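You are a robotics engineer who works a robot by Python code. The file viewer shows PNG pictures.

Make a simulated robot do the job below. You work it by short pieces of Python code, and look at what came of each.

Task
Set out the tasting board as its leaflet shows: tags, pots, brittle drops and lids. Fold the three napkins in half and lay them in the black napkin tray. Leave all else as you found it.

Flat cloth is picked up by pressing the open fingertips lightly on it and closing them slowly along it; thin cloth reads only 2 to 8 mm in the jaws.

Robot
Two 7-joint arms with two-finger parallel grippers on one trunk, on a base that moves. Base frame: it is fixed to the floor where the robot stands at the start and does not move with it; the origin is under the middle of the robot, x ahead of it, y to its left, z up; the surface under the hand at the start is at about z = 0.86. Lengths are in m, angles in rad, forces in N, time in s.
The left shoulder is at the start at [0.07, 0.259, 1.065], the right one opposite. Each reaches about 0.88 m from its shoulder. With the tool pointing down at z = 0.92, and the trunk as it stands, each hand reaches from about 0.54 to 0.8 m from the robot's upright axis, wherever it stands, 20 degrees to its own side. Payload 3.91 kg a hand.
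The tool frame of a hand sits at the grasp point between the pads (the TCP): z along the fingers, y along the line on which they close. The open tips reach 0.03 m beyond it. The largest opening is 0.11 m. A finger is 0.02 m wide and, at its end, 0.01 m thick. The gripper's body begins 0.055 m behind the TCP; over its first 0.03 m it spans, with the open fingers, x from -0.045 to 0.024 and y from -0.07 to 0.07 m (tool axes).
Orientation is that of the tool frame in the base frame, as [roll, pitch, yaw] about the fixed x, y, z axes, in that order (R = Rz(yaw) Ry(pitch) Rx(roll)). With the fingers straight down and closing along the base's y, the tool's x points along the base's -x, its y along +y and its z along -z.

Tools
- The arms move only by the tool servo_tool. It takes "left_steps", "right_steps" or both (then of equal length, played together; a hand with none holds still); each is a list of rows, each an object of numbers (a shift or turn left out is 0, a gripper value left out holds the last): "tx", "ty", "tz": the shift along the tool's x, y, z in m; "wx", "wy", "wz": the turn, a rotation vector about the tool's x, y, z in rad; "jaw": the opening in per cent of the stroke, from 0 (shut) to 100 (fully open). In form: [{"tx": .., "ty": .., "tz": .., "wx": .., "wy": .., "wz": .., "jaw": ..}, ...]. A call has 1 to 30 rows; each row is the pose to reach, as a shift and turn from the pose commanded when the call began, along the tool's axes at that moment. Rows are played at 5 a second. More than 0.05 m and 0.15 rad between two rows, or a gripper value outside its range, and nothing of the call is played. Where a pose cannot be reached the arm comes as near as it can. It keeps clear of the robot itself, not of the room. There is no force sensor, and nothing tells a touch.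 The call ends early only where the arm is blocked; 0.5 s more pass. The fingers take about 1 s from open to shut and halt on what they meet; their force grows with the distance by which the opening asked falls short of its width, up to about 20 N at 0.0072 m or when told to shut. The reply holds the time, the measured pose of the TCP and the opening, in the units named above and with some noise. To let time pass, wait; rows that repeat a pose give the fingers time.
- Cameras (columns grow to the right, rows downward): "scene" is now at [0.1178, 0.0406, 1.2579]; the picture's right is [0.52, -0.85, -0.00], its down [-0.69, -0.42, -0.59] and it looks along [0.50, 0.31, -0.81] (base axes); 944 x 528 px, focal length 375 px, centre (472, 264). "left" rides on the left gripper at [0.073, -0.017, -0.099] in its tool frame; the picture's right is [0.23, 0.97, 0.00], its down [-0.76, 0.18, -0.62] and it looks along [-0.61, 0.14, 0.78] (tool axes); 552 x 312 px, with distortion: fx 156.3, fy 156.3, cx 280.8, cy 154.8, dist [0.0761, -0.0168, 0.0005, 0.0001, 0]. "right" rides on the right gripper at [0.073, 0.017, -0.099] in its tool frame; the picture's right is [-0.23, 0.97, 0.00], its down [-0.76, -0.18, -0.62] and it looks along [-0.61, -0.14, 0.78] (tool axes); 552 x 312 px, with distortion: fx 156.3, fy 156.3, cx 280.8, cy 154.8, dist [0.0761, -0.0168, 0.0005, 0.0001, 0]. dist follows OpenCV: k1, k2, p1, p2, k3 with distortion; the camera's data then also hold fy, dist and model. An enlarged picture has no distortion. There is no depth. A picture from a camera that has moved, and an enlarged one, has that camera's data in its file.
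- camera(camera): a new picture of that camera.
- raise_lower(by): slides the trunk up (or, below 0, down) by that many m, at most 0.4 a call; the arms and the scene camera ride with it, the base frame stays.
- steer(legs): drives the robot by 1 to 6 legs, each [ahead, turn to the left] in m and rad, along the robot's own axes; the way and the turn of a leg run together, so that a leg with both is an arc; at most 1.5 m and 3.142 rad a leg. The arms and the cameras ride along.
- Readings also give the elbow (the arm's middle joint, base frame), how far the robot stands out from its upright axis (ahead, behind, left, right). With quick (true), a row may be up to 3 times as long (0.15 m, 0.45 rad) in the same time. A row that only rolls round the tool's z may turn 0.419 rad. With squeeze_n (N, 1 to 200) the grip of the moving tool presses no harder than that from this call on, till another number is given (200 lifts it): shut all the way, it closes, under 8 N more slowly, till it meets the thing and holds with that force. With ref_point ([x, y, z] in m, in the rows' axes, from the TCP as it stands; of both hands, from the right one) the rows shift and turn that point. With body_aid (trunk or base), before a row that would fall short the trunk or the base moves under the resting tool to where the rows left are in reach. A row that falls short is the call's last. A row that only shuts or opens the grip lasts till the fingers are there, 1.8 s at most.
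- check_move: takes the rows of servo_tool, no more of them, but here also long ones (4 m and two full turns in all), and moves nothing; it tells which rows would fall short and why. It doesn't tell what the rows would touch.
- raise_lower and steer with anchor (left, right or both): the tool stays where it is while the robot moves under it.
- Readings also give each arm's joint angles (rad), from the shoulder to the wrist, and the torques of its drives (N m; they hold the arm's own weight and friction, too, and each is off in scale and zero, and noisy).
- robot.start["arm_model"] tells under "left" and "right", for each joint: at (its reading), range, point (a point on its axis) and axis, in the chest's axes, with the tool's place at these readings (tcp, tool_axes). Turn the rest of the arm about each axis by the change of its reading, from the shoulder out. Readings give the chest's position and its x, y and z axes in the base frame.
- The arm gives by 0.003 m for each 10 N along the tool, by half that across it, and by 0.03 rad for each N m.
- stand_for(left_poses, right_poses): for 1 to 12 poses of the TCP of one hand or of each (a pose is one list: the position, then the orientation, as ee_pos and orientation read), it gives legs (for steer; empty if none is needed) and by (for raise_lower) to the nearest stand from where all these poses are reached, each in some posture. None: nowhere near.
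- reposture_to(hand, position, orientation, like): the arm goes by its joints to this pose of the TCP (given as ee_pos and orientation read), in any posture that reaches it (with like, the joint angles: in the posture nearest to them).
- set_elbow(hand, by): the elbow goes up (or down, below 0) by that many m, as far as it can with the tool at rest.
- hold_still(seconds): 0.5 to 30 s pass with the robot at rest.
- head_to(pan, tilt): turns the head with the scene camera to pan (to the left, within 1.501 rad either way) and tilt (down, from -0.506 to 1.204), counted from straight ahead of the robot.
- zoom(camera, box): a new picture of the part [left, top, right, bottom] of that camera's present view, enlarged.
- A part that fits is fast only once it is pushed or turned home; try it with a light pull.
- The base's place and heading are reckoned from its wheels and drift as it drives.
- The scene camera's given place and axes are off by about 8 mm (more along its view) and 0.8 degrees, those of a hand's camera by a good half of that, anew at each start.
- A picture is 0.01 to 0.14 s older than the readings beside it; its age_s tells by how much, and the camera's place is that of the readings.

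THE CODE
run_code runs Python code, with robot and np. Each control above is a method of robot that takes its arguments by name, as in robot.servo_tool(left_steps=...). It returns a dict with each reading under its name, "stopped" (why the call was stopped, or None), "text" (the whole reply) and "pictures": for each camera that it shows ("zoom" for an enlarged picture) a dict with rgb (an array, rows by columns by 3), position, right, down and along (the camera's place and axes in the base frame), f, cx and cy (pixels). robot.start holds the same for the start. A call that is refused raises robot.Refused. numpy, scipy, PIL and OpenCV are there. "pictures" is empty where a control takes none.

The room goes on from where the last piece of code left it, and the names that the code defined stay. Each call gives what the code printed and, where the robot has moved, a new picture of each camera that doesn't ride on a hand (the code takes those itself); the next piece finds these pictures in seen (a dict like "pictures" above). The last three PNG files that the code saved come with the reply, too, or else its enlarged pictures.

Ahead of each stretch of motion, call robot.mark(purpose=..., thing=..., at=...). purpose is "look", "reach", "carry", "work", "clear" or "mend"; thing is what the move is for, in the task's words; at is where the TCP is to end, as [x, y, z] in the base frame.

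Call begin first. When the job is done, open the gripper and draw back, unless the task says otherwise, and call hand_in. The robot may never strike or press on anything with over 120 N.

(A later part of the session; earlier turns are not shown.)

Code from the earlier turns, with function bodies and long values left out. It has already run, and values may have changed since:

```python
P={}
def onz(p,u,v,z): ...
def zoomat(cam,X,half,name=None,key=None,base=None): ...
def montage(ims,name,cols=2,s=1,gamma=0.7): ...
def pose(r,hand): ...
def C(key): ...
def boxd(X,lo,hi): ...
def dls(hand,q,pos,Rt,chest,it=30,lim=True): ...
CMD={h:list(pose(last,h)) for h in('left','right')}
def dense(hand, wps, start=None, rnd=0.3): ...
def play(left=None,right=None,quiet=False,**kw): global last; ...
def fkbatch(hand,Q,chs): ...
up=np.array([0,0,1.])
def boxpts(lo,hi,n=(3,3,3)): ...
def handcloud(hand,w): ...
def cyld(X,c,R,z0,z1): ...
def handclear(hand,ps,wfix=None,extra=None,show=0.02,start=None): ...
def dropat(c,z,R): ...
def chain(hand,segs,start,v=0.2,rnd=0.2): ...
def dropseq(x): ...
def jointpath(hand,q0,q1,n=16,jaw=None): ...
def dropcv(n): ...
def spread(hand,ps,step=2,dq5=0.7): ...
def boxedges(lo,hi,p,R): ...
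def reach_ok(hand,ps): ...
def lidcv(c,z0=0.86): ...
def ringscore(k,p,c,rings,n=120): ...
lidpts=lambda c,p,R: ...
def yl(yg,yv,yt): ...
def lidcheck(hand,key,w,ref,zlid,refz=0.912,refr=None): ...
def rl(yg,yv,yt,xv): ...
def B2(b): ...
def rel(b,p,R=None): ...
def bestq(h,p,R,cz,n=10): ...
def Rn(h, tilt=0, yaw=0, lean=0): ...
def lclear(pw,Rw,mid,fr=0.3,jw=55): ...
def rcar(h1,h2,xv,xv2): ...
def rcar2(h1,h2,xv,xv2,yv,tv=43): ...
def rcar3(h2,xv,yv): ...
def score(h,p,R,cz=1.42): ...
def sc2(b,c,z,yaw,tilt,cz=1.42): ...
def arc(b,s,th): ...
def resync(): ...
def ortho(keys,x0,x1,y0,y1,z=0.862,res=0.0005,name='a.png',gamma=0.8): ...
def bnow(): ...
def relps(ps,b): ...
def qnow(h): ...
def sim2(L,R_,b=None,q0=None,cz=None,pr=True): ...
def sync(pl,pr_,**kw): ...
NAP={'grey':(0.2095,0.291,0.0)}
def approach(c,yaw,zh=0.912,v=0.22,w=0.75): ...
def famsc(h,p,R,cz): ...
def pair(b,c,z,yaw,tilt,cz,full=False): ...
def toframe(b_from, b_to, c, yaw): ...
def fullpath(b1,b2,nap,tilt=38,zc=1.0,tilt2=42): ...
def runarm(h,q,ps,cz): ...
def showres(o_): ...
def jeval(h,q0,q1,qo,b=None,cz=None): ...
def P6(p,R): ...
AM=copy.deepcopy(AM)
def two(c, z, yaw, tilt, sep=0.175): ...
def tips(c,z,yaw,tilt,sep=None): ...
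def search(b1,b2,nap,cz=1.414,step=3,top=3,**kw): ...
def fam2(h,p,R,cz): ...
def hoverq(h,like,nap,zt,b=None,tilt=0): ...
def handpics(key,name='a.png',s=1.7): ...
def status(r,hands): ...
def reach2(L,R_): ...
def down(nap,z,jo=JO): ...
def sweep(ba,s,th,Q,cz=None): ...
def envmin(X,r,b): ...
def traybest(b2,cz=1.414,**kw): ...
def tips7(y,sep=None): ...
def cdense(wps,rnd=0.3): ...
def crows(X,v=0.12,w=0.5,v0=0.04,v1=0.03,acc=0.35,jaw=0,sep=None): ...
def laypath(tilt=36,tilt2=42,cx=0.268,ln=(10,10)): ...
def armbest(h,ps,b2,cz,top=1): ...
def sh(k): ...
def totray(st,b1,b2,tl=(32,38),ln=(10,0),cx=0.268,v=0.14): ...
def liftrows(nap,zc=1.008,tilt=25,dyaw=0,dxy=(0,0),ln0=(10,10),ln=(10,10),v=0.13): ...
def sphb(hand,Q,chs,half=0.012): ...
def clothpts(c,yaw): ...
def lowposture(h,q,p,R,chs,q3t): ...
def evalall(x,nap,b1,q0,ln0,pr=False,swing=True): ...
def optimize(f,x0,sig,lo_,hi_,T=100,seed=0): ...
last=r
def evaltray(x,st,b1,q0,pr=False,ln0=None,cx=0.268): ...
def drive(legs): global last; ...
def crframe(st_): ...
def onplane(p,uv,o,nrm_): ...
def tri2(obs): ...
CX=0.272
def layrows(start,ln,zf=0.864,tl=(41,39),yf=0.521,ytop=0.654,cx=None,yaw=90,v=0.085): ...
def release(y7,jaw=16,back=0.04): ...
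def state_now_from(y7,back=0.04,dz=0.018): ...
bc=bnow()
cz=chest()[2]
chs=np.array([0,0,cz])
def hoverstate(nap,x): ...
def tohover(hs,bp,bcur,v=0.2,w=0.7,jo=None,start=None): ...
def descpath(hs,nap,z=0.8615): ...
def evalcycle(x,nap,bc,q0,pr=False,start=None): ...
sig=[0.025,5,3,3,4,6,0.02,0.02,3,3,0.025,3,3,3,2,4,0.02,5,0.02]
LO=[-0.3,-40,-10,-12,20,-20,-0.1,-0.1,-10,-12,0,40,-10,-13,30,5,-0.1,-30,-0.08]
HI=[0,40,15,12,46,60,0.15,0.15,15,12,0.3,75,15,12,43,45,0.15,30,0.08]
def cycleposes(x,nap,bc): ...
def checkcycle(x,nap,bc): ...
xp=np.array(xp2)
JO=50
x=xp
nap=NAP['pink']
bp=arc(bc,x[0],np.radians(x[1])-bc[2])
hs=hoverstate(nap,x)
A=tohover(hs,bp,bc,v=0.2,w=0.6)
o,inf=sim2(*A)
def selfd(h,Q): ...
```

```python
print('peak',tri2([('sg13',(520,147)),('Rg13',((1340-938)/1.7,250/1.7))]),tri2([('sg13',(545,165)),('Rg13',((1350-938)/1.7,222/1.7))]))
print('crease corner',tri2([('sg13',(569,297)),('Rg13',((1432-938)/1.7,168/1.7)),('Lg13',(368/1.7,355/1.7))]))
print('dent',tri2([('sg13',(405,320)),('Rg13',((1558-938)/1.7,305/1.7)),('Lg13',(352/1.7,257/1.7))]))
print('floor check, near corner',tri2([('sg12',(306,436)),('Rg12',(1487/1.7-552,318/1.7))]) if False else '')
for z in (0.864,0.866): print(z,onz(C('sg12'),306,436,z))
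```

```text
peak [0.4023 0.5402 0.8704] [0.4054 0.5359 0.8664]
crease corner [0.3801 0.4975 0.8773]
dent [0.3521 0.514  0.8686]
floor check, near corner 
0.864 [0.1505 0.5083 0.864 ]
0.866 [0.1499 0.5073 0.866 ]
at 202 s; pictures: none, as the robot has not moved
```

```python
p,R=pose(last,'right'); CMD['right']=[np.array(p),np.array(R)]
for h in('left','right'): AM[h]['range'][1][0]=-0.27
lo,hi=np.array(AM['right']['range']).T
def runarm(h,q,ps,cz):
    chs=np.array([0,0,cz]); Q=[q]
    for p,R,j in ps:
        q,ok=dls(h,q,p,R,chs,12); Q.append(q)
        if not ok: return None
    Q=np.array(Q); lo,hi=np.array(AM[h]['range']).T; X,r=sphb(h,Q,chs)[2:]
    cb=(boxd(X,chs+[-0.15,-0.17,-0.13],chs+[0.135,0.17,0.1])-r)[:,5:].min(); sd=selfd(h,Q)
    return dict(Q=Q,m=min(np.minimum(Q-lo,hi-Q).min(),(sd[min(2,len(sd)-1):].min()-0.072)*10),cb=cb,X=X,r=r,jump=np.abs(np.diff(Q,axis=0)).max(),sd=sd)
Q0={h:qnow(h) for h in('left','right')}
Dn=crows(descpath(hs,nap),v=0.15); U,st=liftrows(nap,zc=1.015,tilt=x[4],dyaw=x[5],dxy=x[6:8],ln0=tuple(x[2:4]),ln=tuple(x[8:10]))
for i,h in enumerate(('left','right')):
    k=runarm(h,Q0[h],relps(Dn[i]+U[i],bp),cz); print(h,np.round(k['sd'],3),'m %.2f'%k['m'])
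print(sweep(bc,x[0],np.radians(x[1])-bc[2],Q0))
```

```text
left [0.116 0.116 0.116 0.116 0.116 0.116 0.116 0.116 0.116 0.116 0.116 0.116 0.116 0.116 0.116 0.116 0.116 0.116 0.116 0.116 0.116 0.116 0.116 0.116 0.116 0.116] m 0.25
right [0.071 0.071 0.074 0.078 0.081 0.084 0.088 0.091 0.094 0.096 0.095 0.093 0.09  0.087 0.085 0.083 0.082 0.085 0.089 0.095 0.101 0.104 0.107 0.109 0.111 0.112] m 0.02
{'llcounter': 0.093, 'lrack': 0.099, 'lbowl': 0.061, 'rshelf': 0.043}
at 202 s; pictures: none, as the robot has not moved
```

```python
robot.mark(purpose='reach',thing='pink napkin',at=[0.211,0.108,0.99])
ba,bb=drive([(x[0],np.radians(x[1])-bc[2])])
handpics('p1'); zoomat('scene',[0.211,0.018,0.86],140,'b.png','sp1')
ortho(['sp1','Lp1','Rp1'],0.05,0.37,-0.14,0.17,name='c.png')
```

```text
t 204.4 stopped None chest [-0.322, -0.1118, 1.415]
  left [0.2088 0.1033 0.9894] err [-0.3  1.4 -0. ] [ 0.002 -0.003 -0.001] w 0.0548 q [ 1.08  0.49 -1.56  1.66 -0.67 -0.59  0.39] elb [-0.055, 0.379, 1.2511]
  right [ 0.2048 -0.0813  0.9898] err [ 0.6  0.1 -0.2] [-0.     0.     0.001] w 0.0548 q [ 0.58  0.26 -1.18  1.76  0.23 -1.75 -0.4 ] elb [0.035, -0.362, 1.11]
[-0.3177, -0.11, 0.244] [-0.322  -0.1118  0.2462] []
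at 204 s; pictures: scene, a.png, b.png, c.png
```

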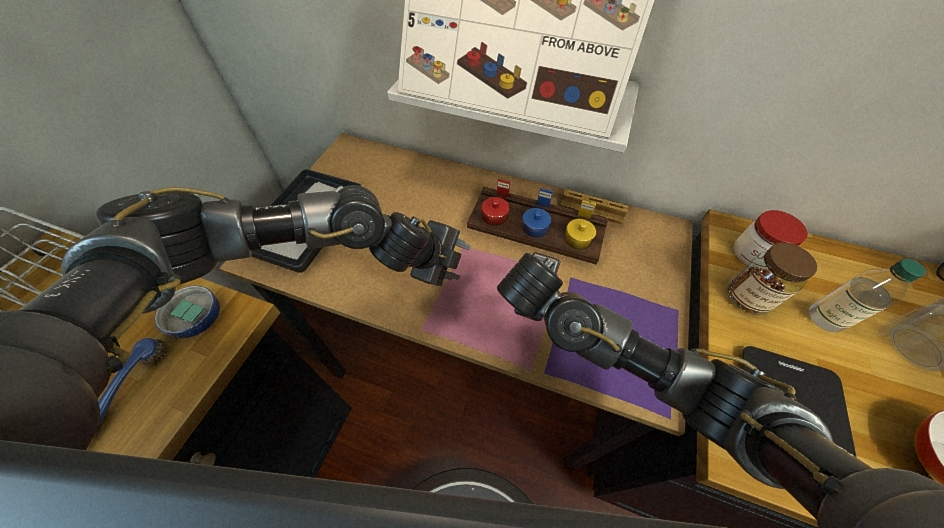

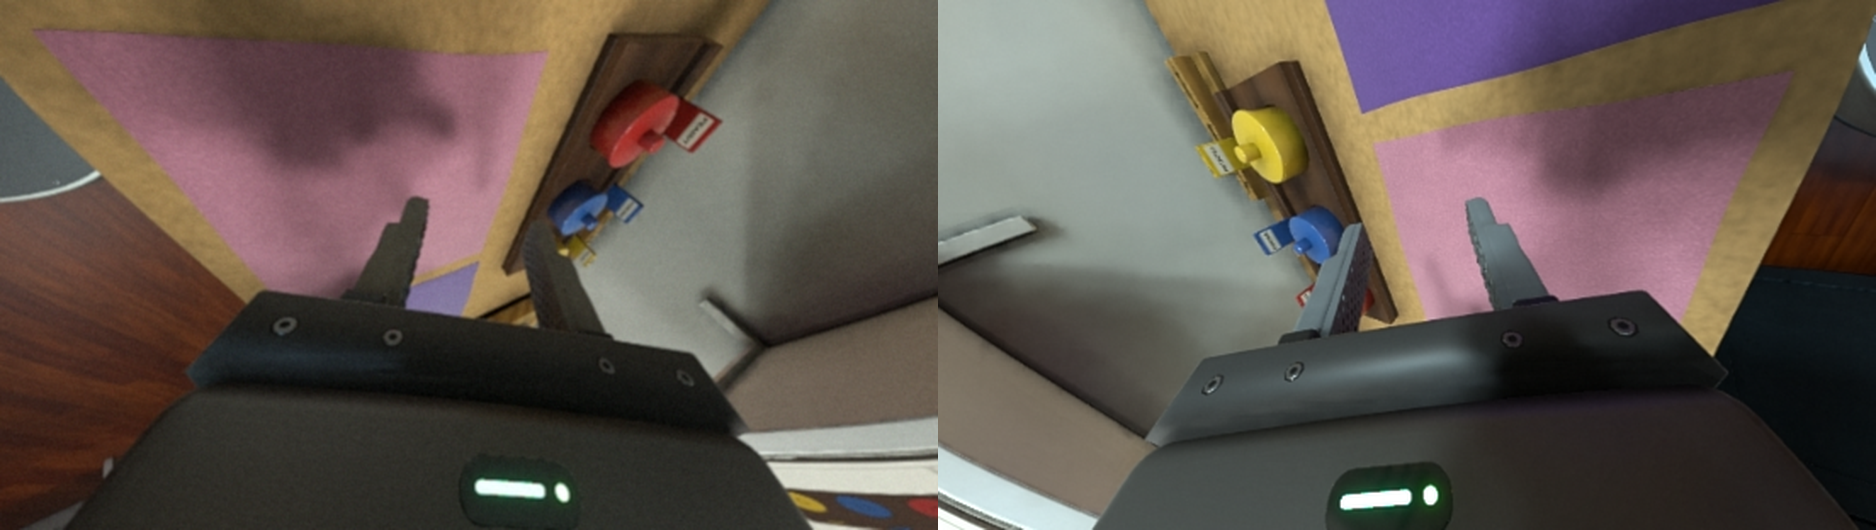

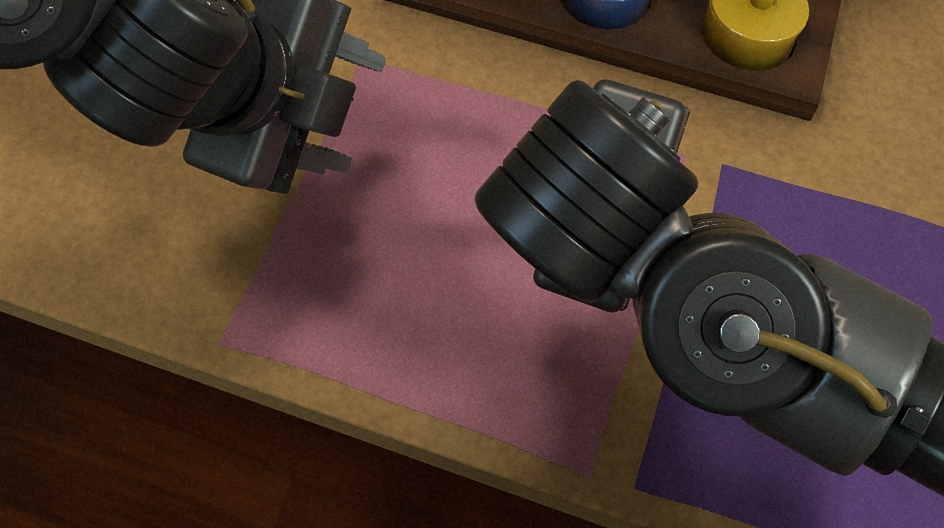

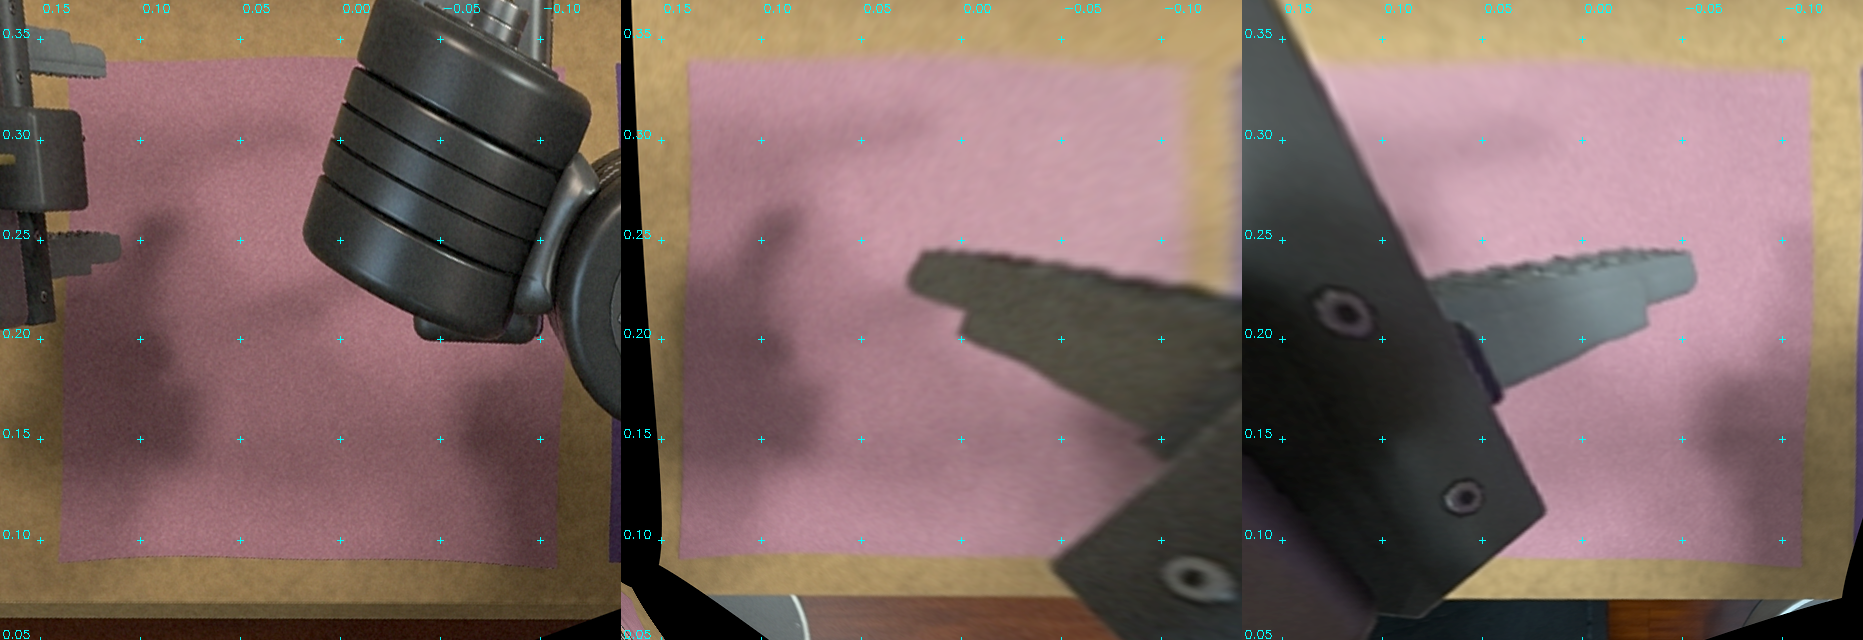

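```python
NAP['pink']=nap=(0.2135,0.012,-1.2); ln0=(14,-5)
def descend(nap,ln0,z=0.8617,zm=0.895,tm=3,v=0.13,jo=None):
    jo=JO if jo is None else jo
    Ta=tips7([nap[0],nap[1],zm,nap[2],tm,*ln0]); Tb={h:tips7([nap[0],nap[1],z+0.006*(abs(np.sin(np.radians(l)))-np.sin(np.radians(10))),nap[2],0,*ln0])[h] for h,l in zip(('left','right'),ln0)}
    return sync(*[dense(h,[(*Ta[h],jo),(*Tb[h],jo)],rnd=0.4) for h in('left','right')],v=v,w=0.55,v1=0.012)
Ld,Rd=descend(nap,ln0); o,inf=sim2(Ld,Rd); print(np.round(selfd('right',o['right']),4))
print(Ld[-1][0],Rd[-1][0],reach2(Ld,Rd))
```

```text
left ok 8 m 0.35(j2) body 0.264 {} jump 0.18 [ 1.12  0.08 -1.65  0.72 -1.07  0.02  0.34]
right ok 8 m 0.16(j2) body 0.192 {} jump 0.14 [ 0.42 -0.11 -0.46  1.23  0.18 -1.72 -1.02]
   arms apart 0.097
[0.0715 0.0738 0.0775 0.081  0.0842 0.0869 0.0903 0.0938 0.0953]
[0.2155 0.1092 0.8912] [ 0.2117 -0.0754  0.8911] True
at 204 s; pictures: scene
```

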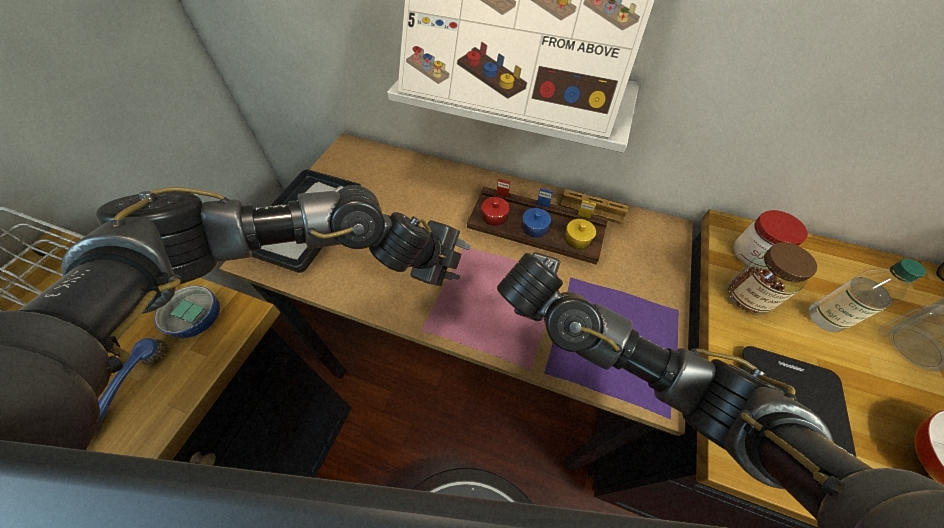

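```python
robot.mark(purpose='reach',thing='pink napkin',at=[float(v) for v in Ld[-1][0]])
play(left=Ld,right=Rd)
handpics('p2')
ortho(['Lp2','Rp2'],0.05,0.37,-0.14,0.17,name='c.png')
```

```text
t 206.5 stopped None chest [-0.3221, -0.1111, 1.4151]
  left [0.2157 0.1112 0.8925] err [0.2 2.  1.3] [ 0.001 -0.005 -0.004] w 0.0548 q [ 1.12  0.08 -1.63  0.73 -1.08  0.    0.33] elb [0.013, 0.242, 1.248]
  right [ 0.2126 -0.0744  0.8917] err [0.9 1.  0.6] [ 0.    -0.     0.002] w 0.0548 q [ 0.42 -0.11 -0.45  1.23  0.15 -1.72 -1.  ] elb [-0.031, -0.249, 1.084]
at 207 s; pictures: scene, a.png, c.png
```

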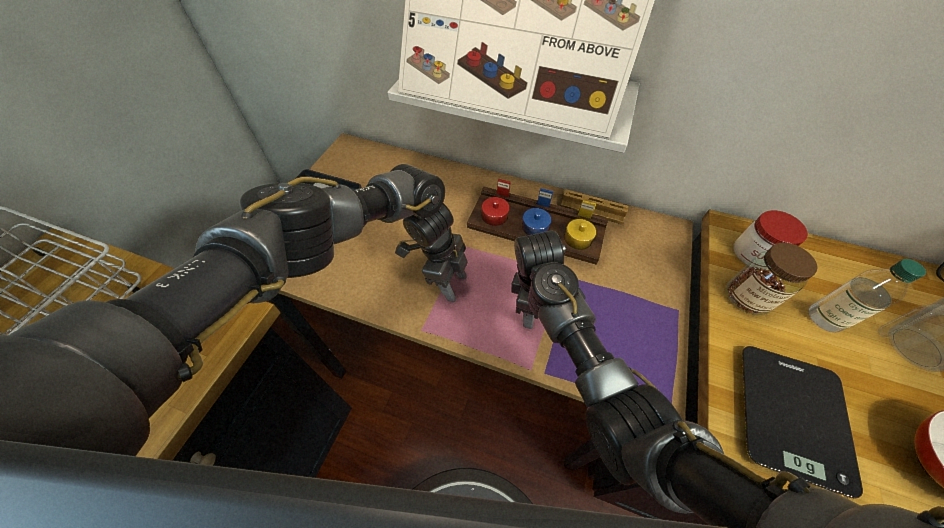

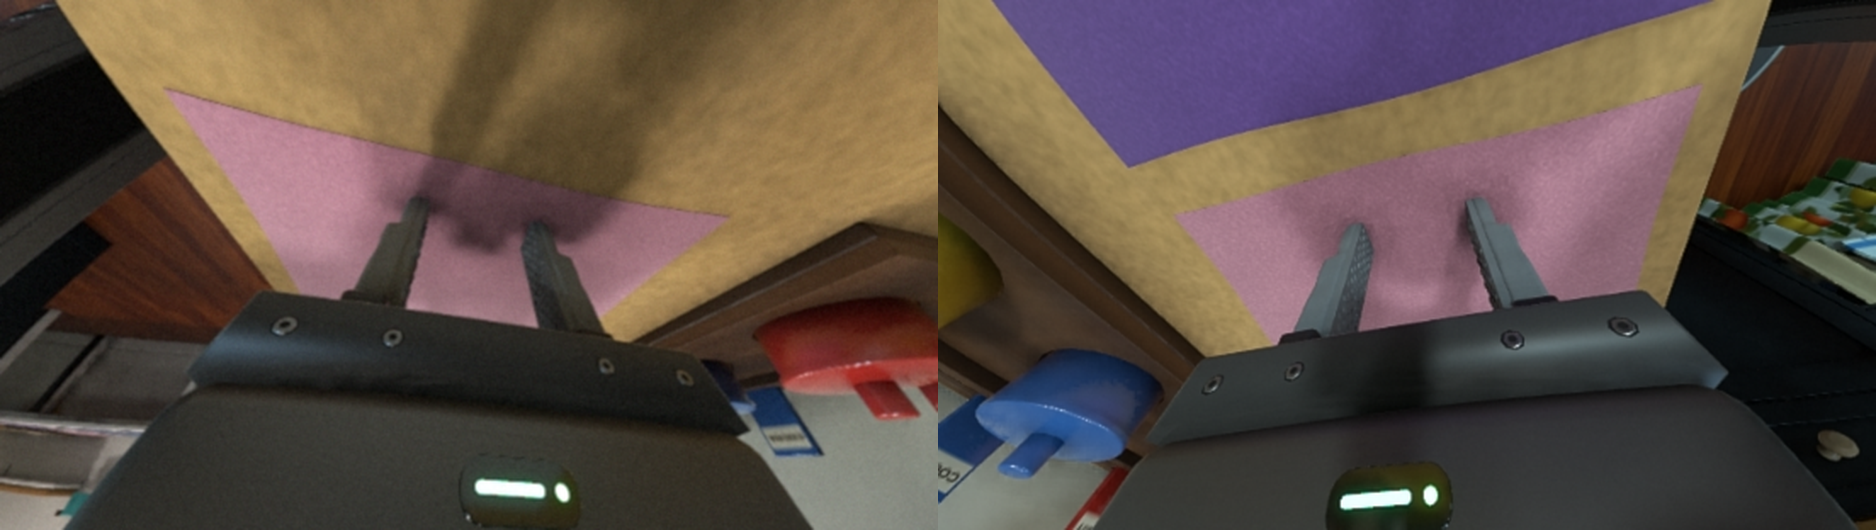

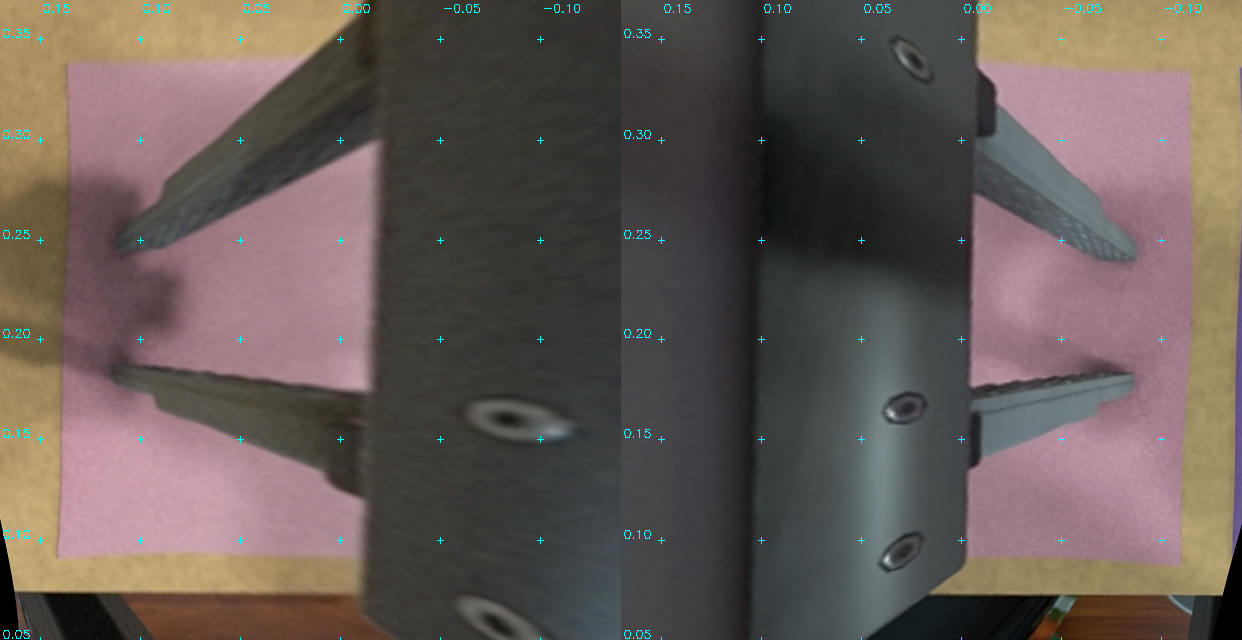

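```python
def pinch(dz):
    js=list(np.linspace(JO,0,12))[1:]; rows={}
    for h in('left','right'):
        p,R=CMD[h]; rows[h]=[(p+(dz[h]+(0.0008 if i>=len(js)-1 else 0.0004 if i==len(js)-2 else 0))*up,R,j) for i,j in enumerate(js)]
    play(left=rows['left'],right=rows['right'])
robot.mark(purpose='work',thing='pink napkin',at=[float(v) for v in CMD['left'][0]])
pinch({'left':0.0,'right':-0.0006})
handpics('p3'); zoomat('scene',[0.211,0.018,0.86],110,None,'sp3')
ortho(['sp3','Lp3','Rp3'],0.07,0.35,-0.14,0.16,name='b.png')
ims=[]
for h in('left','right'):
    zoomat(h,CMD[h][0]+CMD[h][1][:,2]*0.025+CMD[h][1][:,0]*0.012,55,key=h[0].upper()+'p3z'); ims.append(P[h[0].upper()+'p3z']['rgb'])
montage(ims,'c.png',s=1.7,gamma=0.8)
```

```text
t 211.3 stopped None chest [-0.3219, -0.1112, 1.4149]
  left [0.2157 0.1113 0.8925] err [0.2 2.1 0.5] [-0.002 -0.006 -0.003] w 0.0019 q [ 1.12  0.09 -1.63  0.73 -1.08  0.    0.33] elb [0.013, 0.243, 1.248]
  right [ 0.2127 -0.0748  0.8917] err [1.  0.6 0.4] [ 0.005 -0.004  0.004] w 0.0019 q [ 0.42 -0.11 -0.45  1.24  0.15 -1.71 -1.  ] elb [-0.032, -0.25, 1.083]
at 211 s; pictures: scene, a.png, b.png, c.png
```

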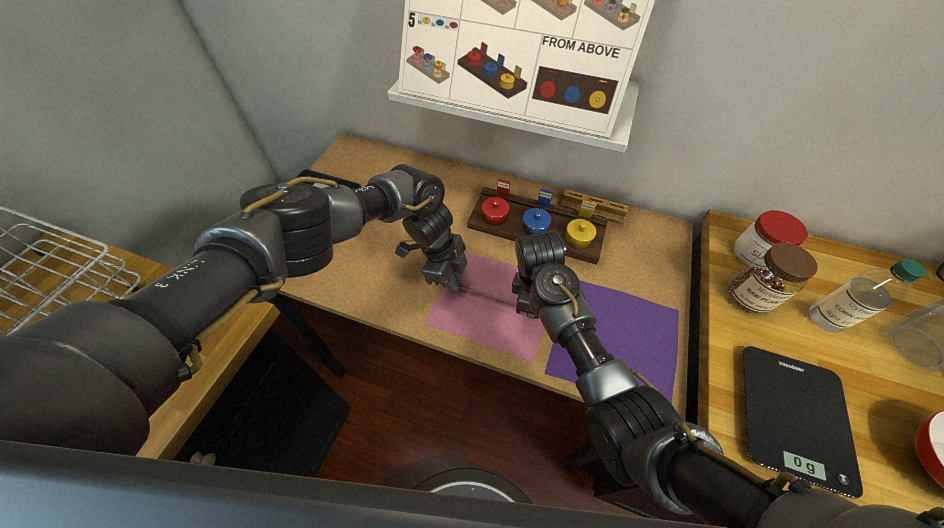

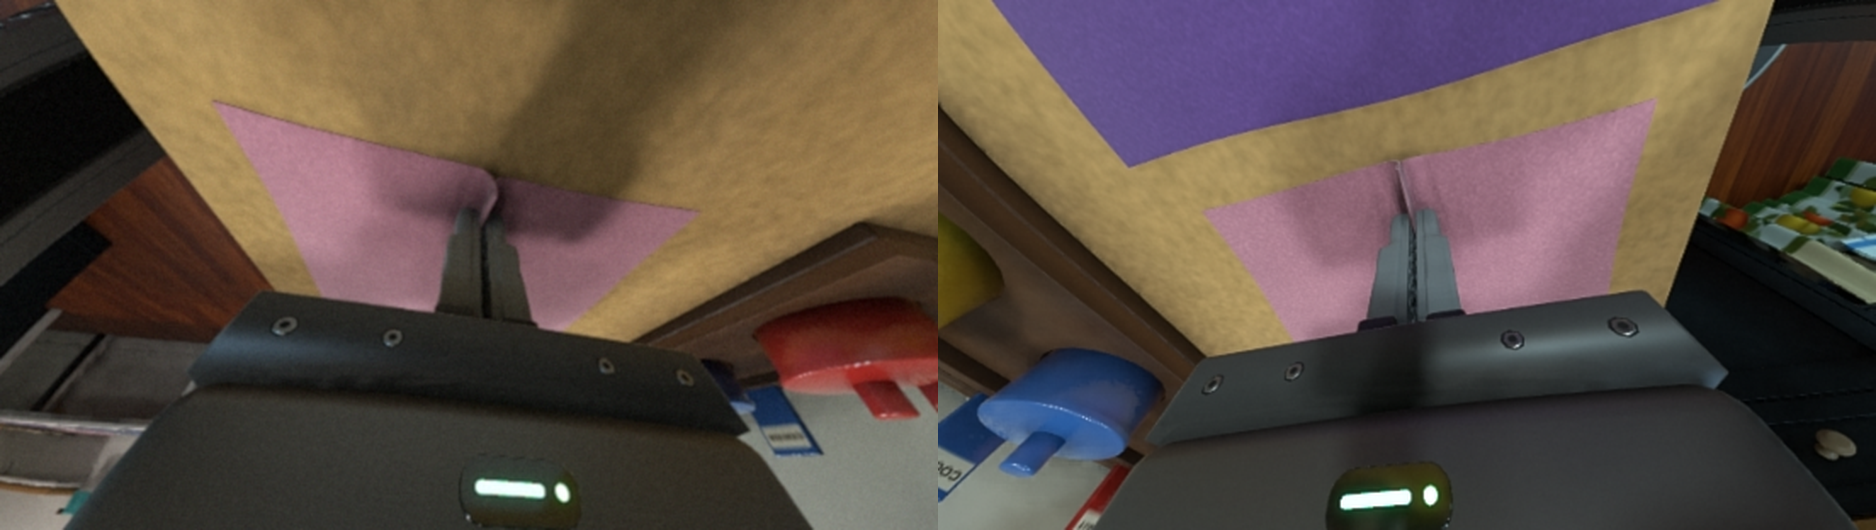

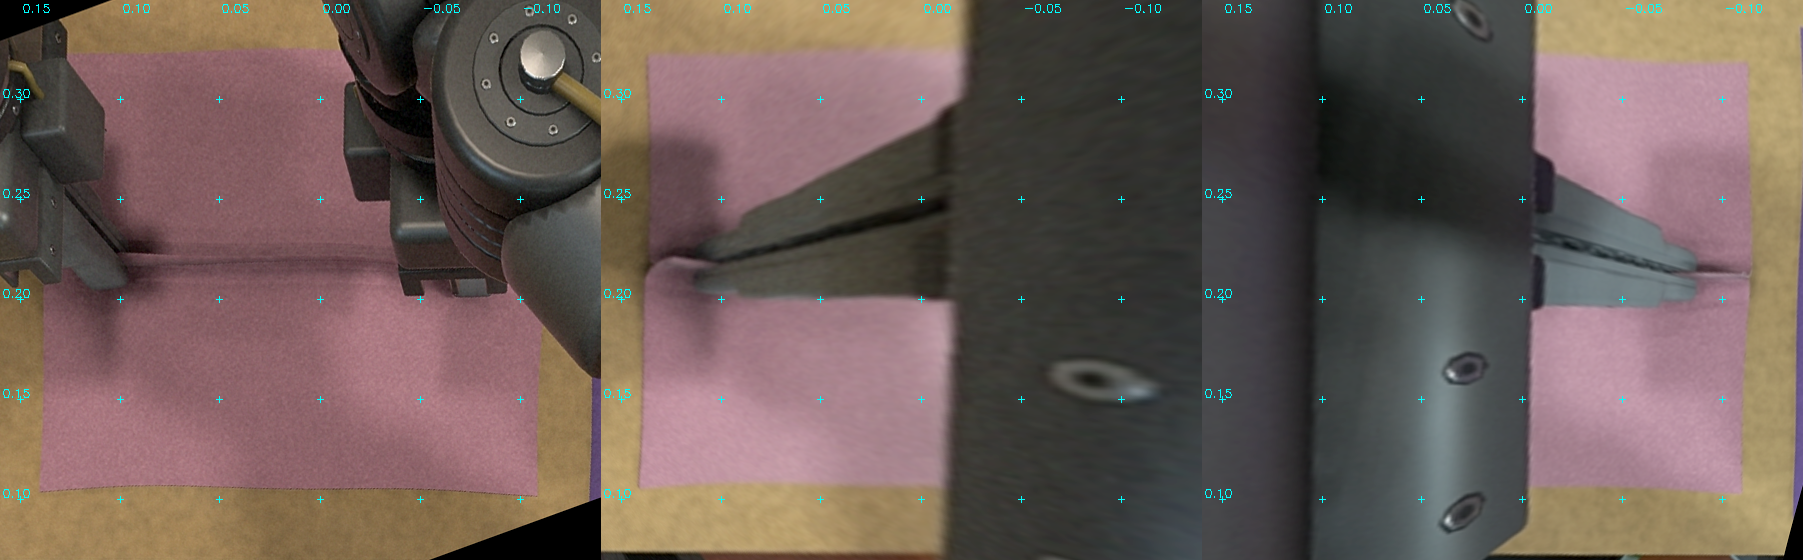

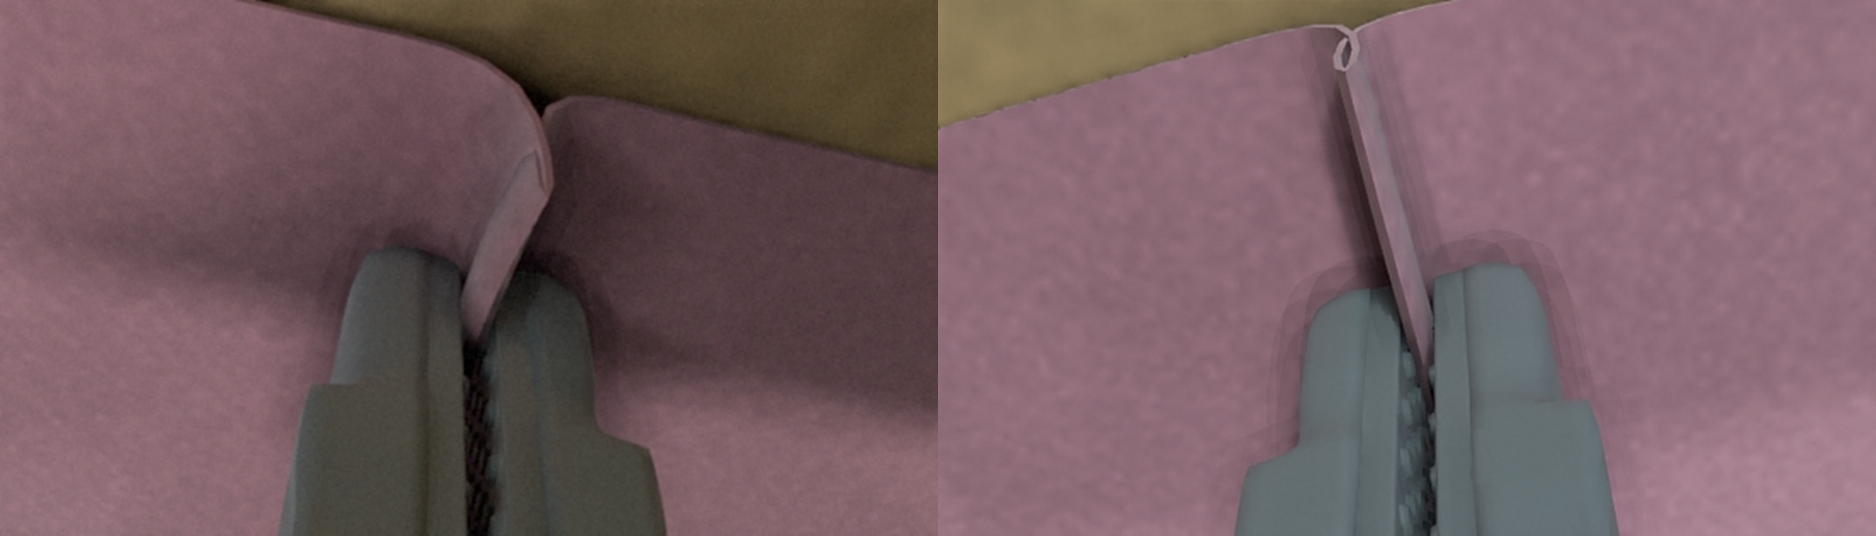

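```python
def evalrest(x,nap,bp,q0,ln0,pr=False,zf=0.869):
    tl,dy,dx,dyy,lnL,lnR,s2,hd2,lL2,lR2,tl2=x; S={}
    U,st=liftrows(nap,zc=1.015,tilt=tl,dyaw=dy,dxy=(dx,dyy),ln0=ln0,ln=(lnL,lnR),v=0.3)
    th2=np.radians(hd2)-bp[2]; b2=arc(bp,s2,th2); c2,y2=toframe(bp,b2,st[0],st[1]); ln2=(lL2,lR2)
    Ty=crows(cdense([(c2,y2,st[2],st[3]),([CX,0.645,1.01],90,tl2,ln2),([CX,0.654,0.985],90,tl2,ln2),([CX,0.521,zf+0.011],90,39,ln2)]),v=0.3,w=0.9,v0=0.2,v1=0.1)
    K={}
    for i,h in enumerate(('left','right')):
        q=q0[h]
        for j,(ps,b) in ((1,(U[i],bp)),(2,(Ty[i],b2))):
            k=runarm(h,q,relps(ps,b),cz)
            if k is None: return -1+0.1*(j+3*i)
            q=k['Q'][-1]; K[h,j]=k; S[h[0]+'m%d'%j]=k['m']; S[h[0]+'e%d'%j]=4*envmin(k['X'],k['r'],b); S[h[0]+'j%d'%j]=0.7-k['jump']
        S[h[0]+'sw2']=4*min(envmin(K[h,1]['X'][-1:],K[h,1]['r'],arc(bp,s2*f,th2*f)) for f in(0.2,0.4,0.6,0.8))
    cp=np.array([rel(bp,p) for p in clothpts(st[0],st[1])])
    S['cloth']=6*min(envmin(cp[None],np.zeros(len(cp)),arc(bp,s2*f,th2*f)) for f in(0,0.2,0.4,0.6,0.8,1))
    S['base']=4*min(0.46-0.28-b2[1],-0.04-b2[0])
    for j in(1,2):
        a,k=K['left',j],K['right',j]; S['ap%d'%j]=5*(np.linalg.norm(a['X'][::2,:,None]-k['X'][::2,None],axis=-1)-a['r'][None,:,None]-k['r'][None,None]).min()
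    v=np.array(list(S.values())); sc=-np.log(np.exp(-v*40).sum())/40-0.004*(abs(lR2-lnR)+abs(lnR-ln0[1])+abs(lL2-lnL)+abs(lnL-ln0[0]))
    if pr:
        print('%.3f'%sc,{k_:round(float(v_),2) for k_,v_ in S.items() if v_<0.25},'tray',np.round(b2,3))
        for h in('left','right'): print('  ',h,[np.round(K[h,j]['Q'][-1],2).tolist() for j in(1,2)])
    return sc
bp=bnow(); Q0={h:qnow(h) for h in('left','right')}
evalrest(xp[4:15],nap,bp,Q0,ln0,True)
xr=optimize(lambda x:evalrest(x,nap,bp,Q0,ln0),xp[4:15],np.array(sig[4:15])*0.7,LO[4:15],HI[4:15],T=60,seed=3)
print(np.round(xr,3).tolist()); evalrest(xr,nap,bp,Q0,ln0,True)
```

```text
0.062 {'lm2': 0.21, 'le2': 0.22, 'rm1': 0.08, 're2': 0.09, 'rsw2': 0.24, 'cloth': 0.14} tray [-0.134  0.027  1.024]
   left [[1.09, 0.37, -1.51, 1.83, -1.16, -1.18, 1.28], [0.96, -0.06, -1.71, 1.12, -0.72, -1.15, 1.2]]
   right [[0.45, 0.17, -0.7, 1.74, 0.0, -1.36, -1.04], [0.44, 0.12, -0.25, 1.17, -0.41, -0.82, -1.41]]
evals 1327 score 0.078
[30.374, 32.091, 0.041, 0.035, 14.496, -4.97, 0.25, 59.211, 14.464, -4.853, 40.921]
0.078 {'lm1': 0.19, 'lm2': 0.19, 'le2': 0.22, 'rm1': 0.09, 'rm2': 0.16, 're2': 0.14, 'rsw2': 0.17, 'cloth': 0.15} tray [-0.127  0.034  1.033]
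   left [[1.16, 0.38, -1.47, 1.79, -1.28, -0.91, 1.41], [0.98, -0.06, -1.75, 1.15, -0.77, -1.15, 1.3]]
   right [[0.47, -0.03, -0.49, 1.63, -0.05, -1.55, -1.29], [0.37, -0.01, 0.0, 1.22, -0.4, -0.91, -1.67]]
at 211 s; pictures: none, as the robot has not moved
```

```python
xr[[4,8]]=14; xr[[5,9]]=-5
def liftrows(nap,zc=1.008,tilt=25,dyaw=0,dxy=(0,0),ln0=(10,10),ln=(10,10),v=0.13,ym=12,tm=15,z0=0.8622):
    c0=np.array([nap[0],nap[1],z0]); c1=np.array([nap[0]+dxy[0],nap[1]+dxy[1],zc]); lm=tuple(np.array(ln0)*0.8+np.array(ln)*0.2)
    cm=c0+(c1-c0)*[0.1,0.1,0.9]
    return crows(cdense([(c0,nap[2],0,ln0),(c0+[0,0,0.05],nap[2]+ym*0.15,3,ln0),(cm,nap[2]+min(dyaw*0.5,ym),min(tilt*0.8,tm),lm),(c1,nap[2]+dyaw,tilt,ln)],rnd=0.4),v=v,w=0.55,v0=0.02,acc=0.12),(c1,nap[2]+dyaw,tilt,ln)
for ym,tm in ((10,15),(16,15),(10,22),(16,22),(16,10)):
    (L1,R1),st=liftrows(nap,zc=1.015,tilt=xr[0],dyaw=xr[1],dxy=xr[2:4],ln0=ln0,ln=ln0,ym=ym,tm=tm)
    k=runarm('right',Q0['right'],relps(R1,bp),cz); a=runarm('left',Q0['left'],relps(L1,bp),cz); print(ym,tm,'sd %.4f m %.2f %.2f'%(k['sd'].min(),k['m'],a['m']),np.round(k['Q'][-1],2))
```

```text
10 15 sd 0.0816 m 0.09 0.17 [ 0.47 -0.03 -0.49  1.63 -0.05 -1.55 -1.29]
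16 15 sd 0.0859 m 0.12 0.17 [ 0.47 -0.03 -0.49  1.63 -0.05 -1.55 -1.29]
10 22 sd 0.0815 m 0.09 0.17 [ 0.47 -0.03 -0.49  1.63 -0.05 -1.55 -1.29]
16 22 sd 0.0859 m 0.14 0.17 [ 0.47 -0.03 -0.49  1.63 -0.05 -1.55 -1.29]
16 10 sd 0.0858 m 0.08 0.17 [ 0.47 -0.03 -0.49  1.63 -0.05 -1.55 -1.29]
at 211 s; pictures: none, as the robot has not moved
```

```python
(L1,R1),st=liftrows(nap,zc=1.015,tilt=xr[0],dyaw=xr[1],dxy=xr[2:4],ln0=ln0,ln=ln0,ym=15,tm=20)
o,inf=sim2(L1,R1); assert inf['ok'] and reach2(L1,R1)
robot.mark(purpose='work',thing='pink napkin (fold by lifting its midline)',at=[float(v) for v in L1[-1][0]])
play(left=L1,right=R1)
handpics('p4'); zoomat('scene',st[0]-0.05*up,120,'b.png','sp4')
bp=bnow(); Q0={h:qnow(h) for h in('left','right')}
print(sweep(bp,xr[6],np.radians(xr[7])-bp[2],Q0))
```

```text
left ok 14 m 0.17(j5) body 0.260 {} jump 0.17 [ 1.16  0.37 -1.47  1.78 -1.29 -0.91  1.43]
right ok 14 m 0.15(j6) body 0.189 {'shelf': 0.07} jump 0.08 [ 0.47 -0.03 -0.49  1.63 -0.05 -1.55 -1.29]
   arms apart 0.098
t 214.5 stopped None chest [-0.3215, -0.1108, 1.4153]
  left [0.1923 0.125  1.0399] err [-0.   1.8 -0.2] [ 0.003 -0.008  0.   ] w 0.0019 q [ 1.16  0.38 -1.48  1.79 -1.28 -0.92  1.43] elb [-0.02, 0.348, 1.274]
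  right [ 0.2878 -0.0347  1.0404] err [ 1.   0.7 -0.4] [ 0.002  0.    -0.001] w 0.0019 q [ 0.47 -0.03 -0.48  1.62 -0.09 -1.55 -1.26] elb [-0.007, -0.275, 1.09]
{'lbowl': 0.087, 'rshelf': 0.042, 'rboard': 0.087}
at 215 s; pictures: scene, a.png, b.png
```

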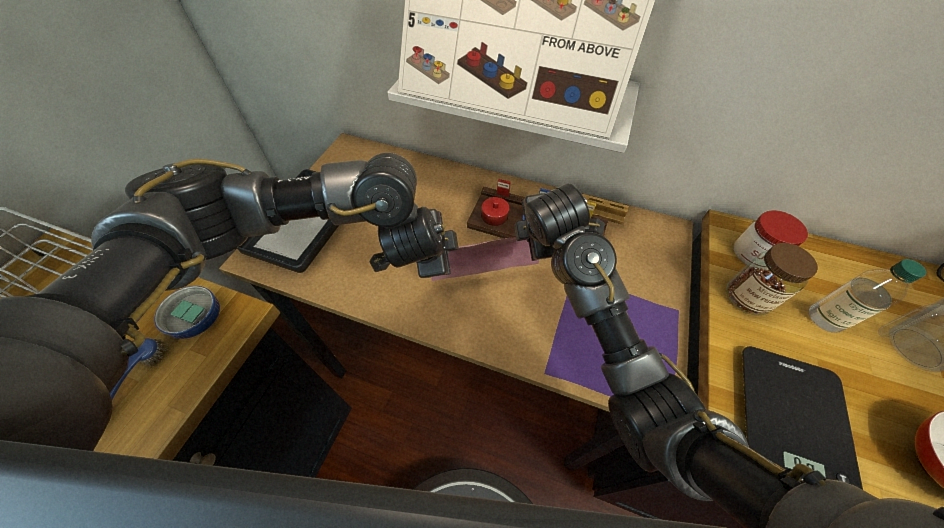

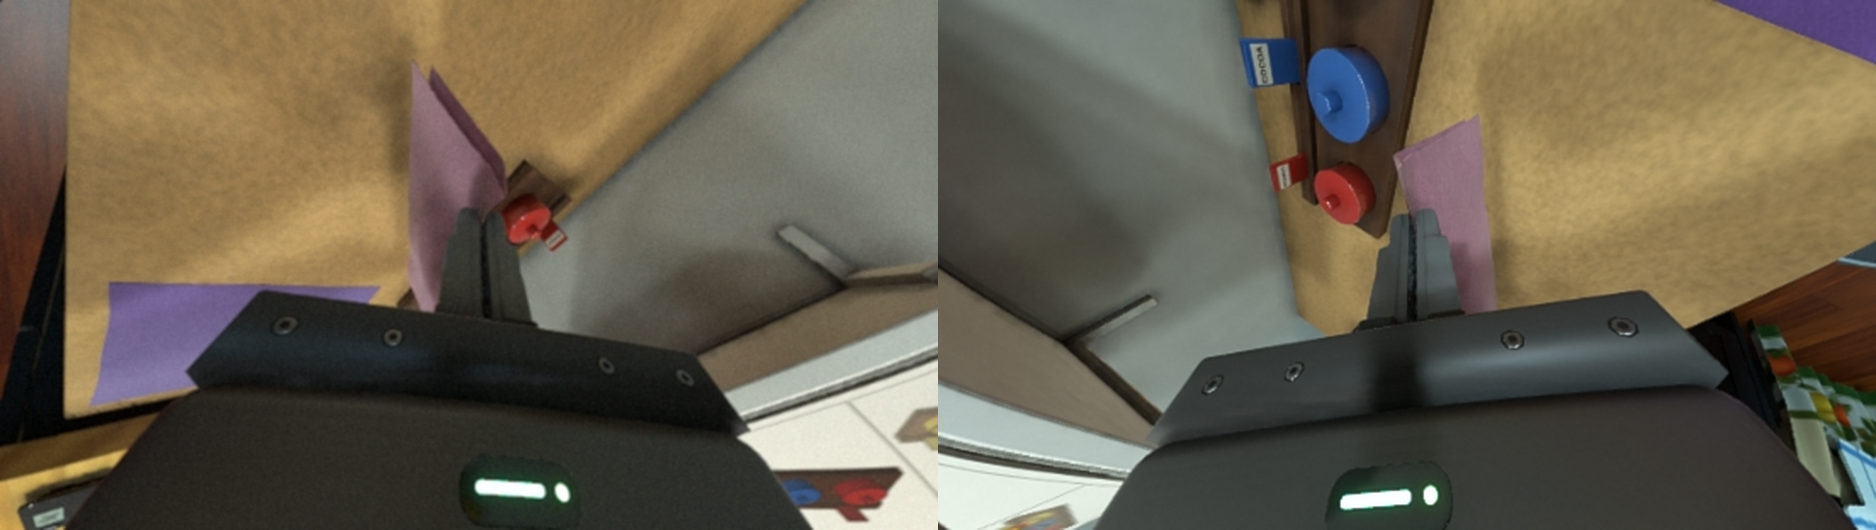

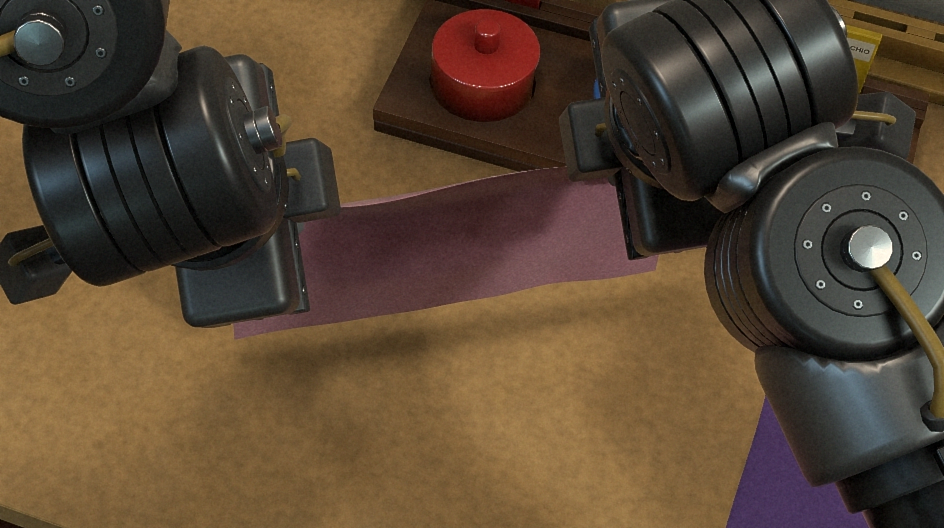

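```python
robot.mark(purpose='carry',thing='pink napkin',at=[0.18,0.5,0.9])
ba,bb=drive([(xr[6],np.radians(xr[7])-bp[2])])
c2,y2=toframe(ba,bb,st[0],st[1]); st2=(c2,y2,st[2],st[3]); print(st2)
handpics('p5'); zoomat('scene',[0.27,0.565,0.88],120,'b.png','sp5')
ortho(['sp5','Lp5','Rp5'],0.09,0.45,0.43,0.70,z=0.884,name='c.png',gamma=0.55)
P['sp5full']=robot.camera(camera='scene')['pictures']['scene']
```

```text
t 218.3 stopped None chest [-0.1214, 0.0382, 1.4152]
  left [0.0681 0.571  1.0389] err [-1.4  1.4 -1.1] [ 0.004 -0.002 -0.002] w 0.0019 q [ 1.16  0.38 -1.48  1.78 -1.28 -0.92  1.42] elb [-0.24, 0.573, 1.2741]
  right [0.2489 0.5275 1.0396] err [-0.1  1.  -1.1] [ 0.002 -0.002 -0.002] w 0.0019 q [ 0.47 -0.02 -0.49  1.62 -0.09 -1.55 -1.25] elb [0.217, 0.147, 1.091]
[-0.1213, 0.0343, 1.04] [-0.1214  0.0382  1.0448] []
(array([0.1675, 0.5614, 1.015 ]), np.float64(76.64577370734), np.float64(30.374081757785493), (14, -5))
at 220 s; pictures: scene, a.png, b.png, c.png
```

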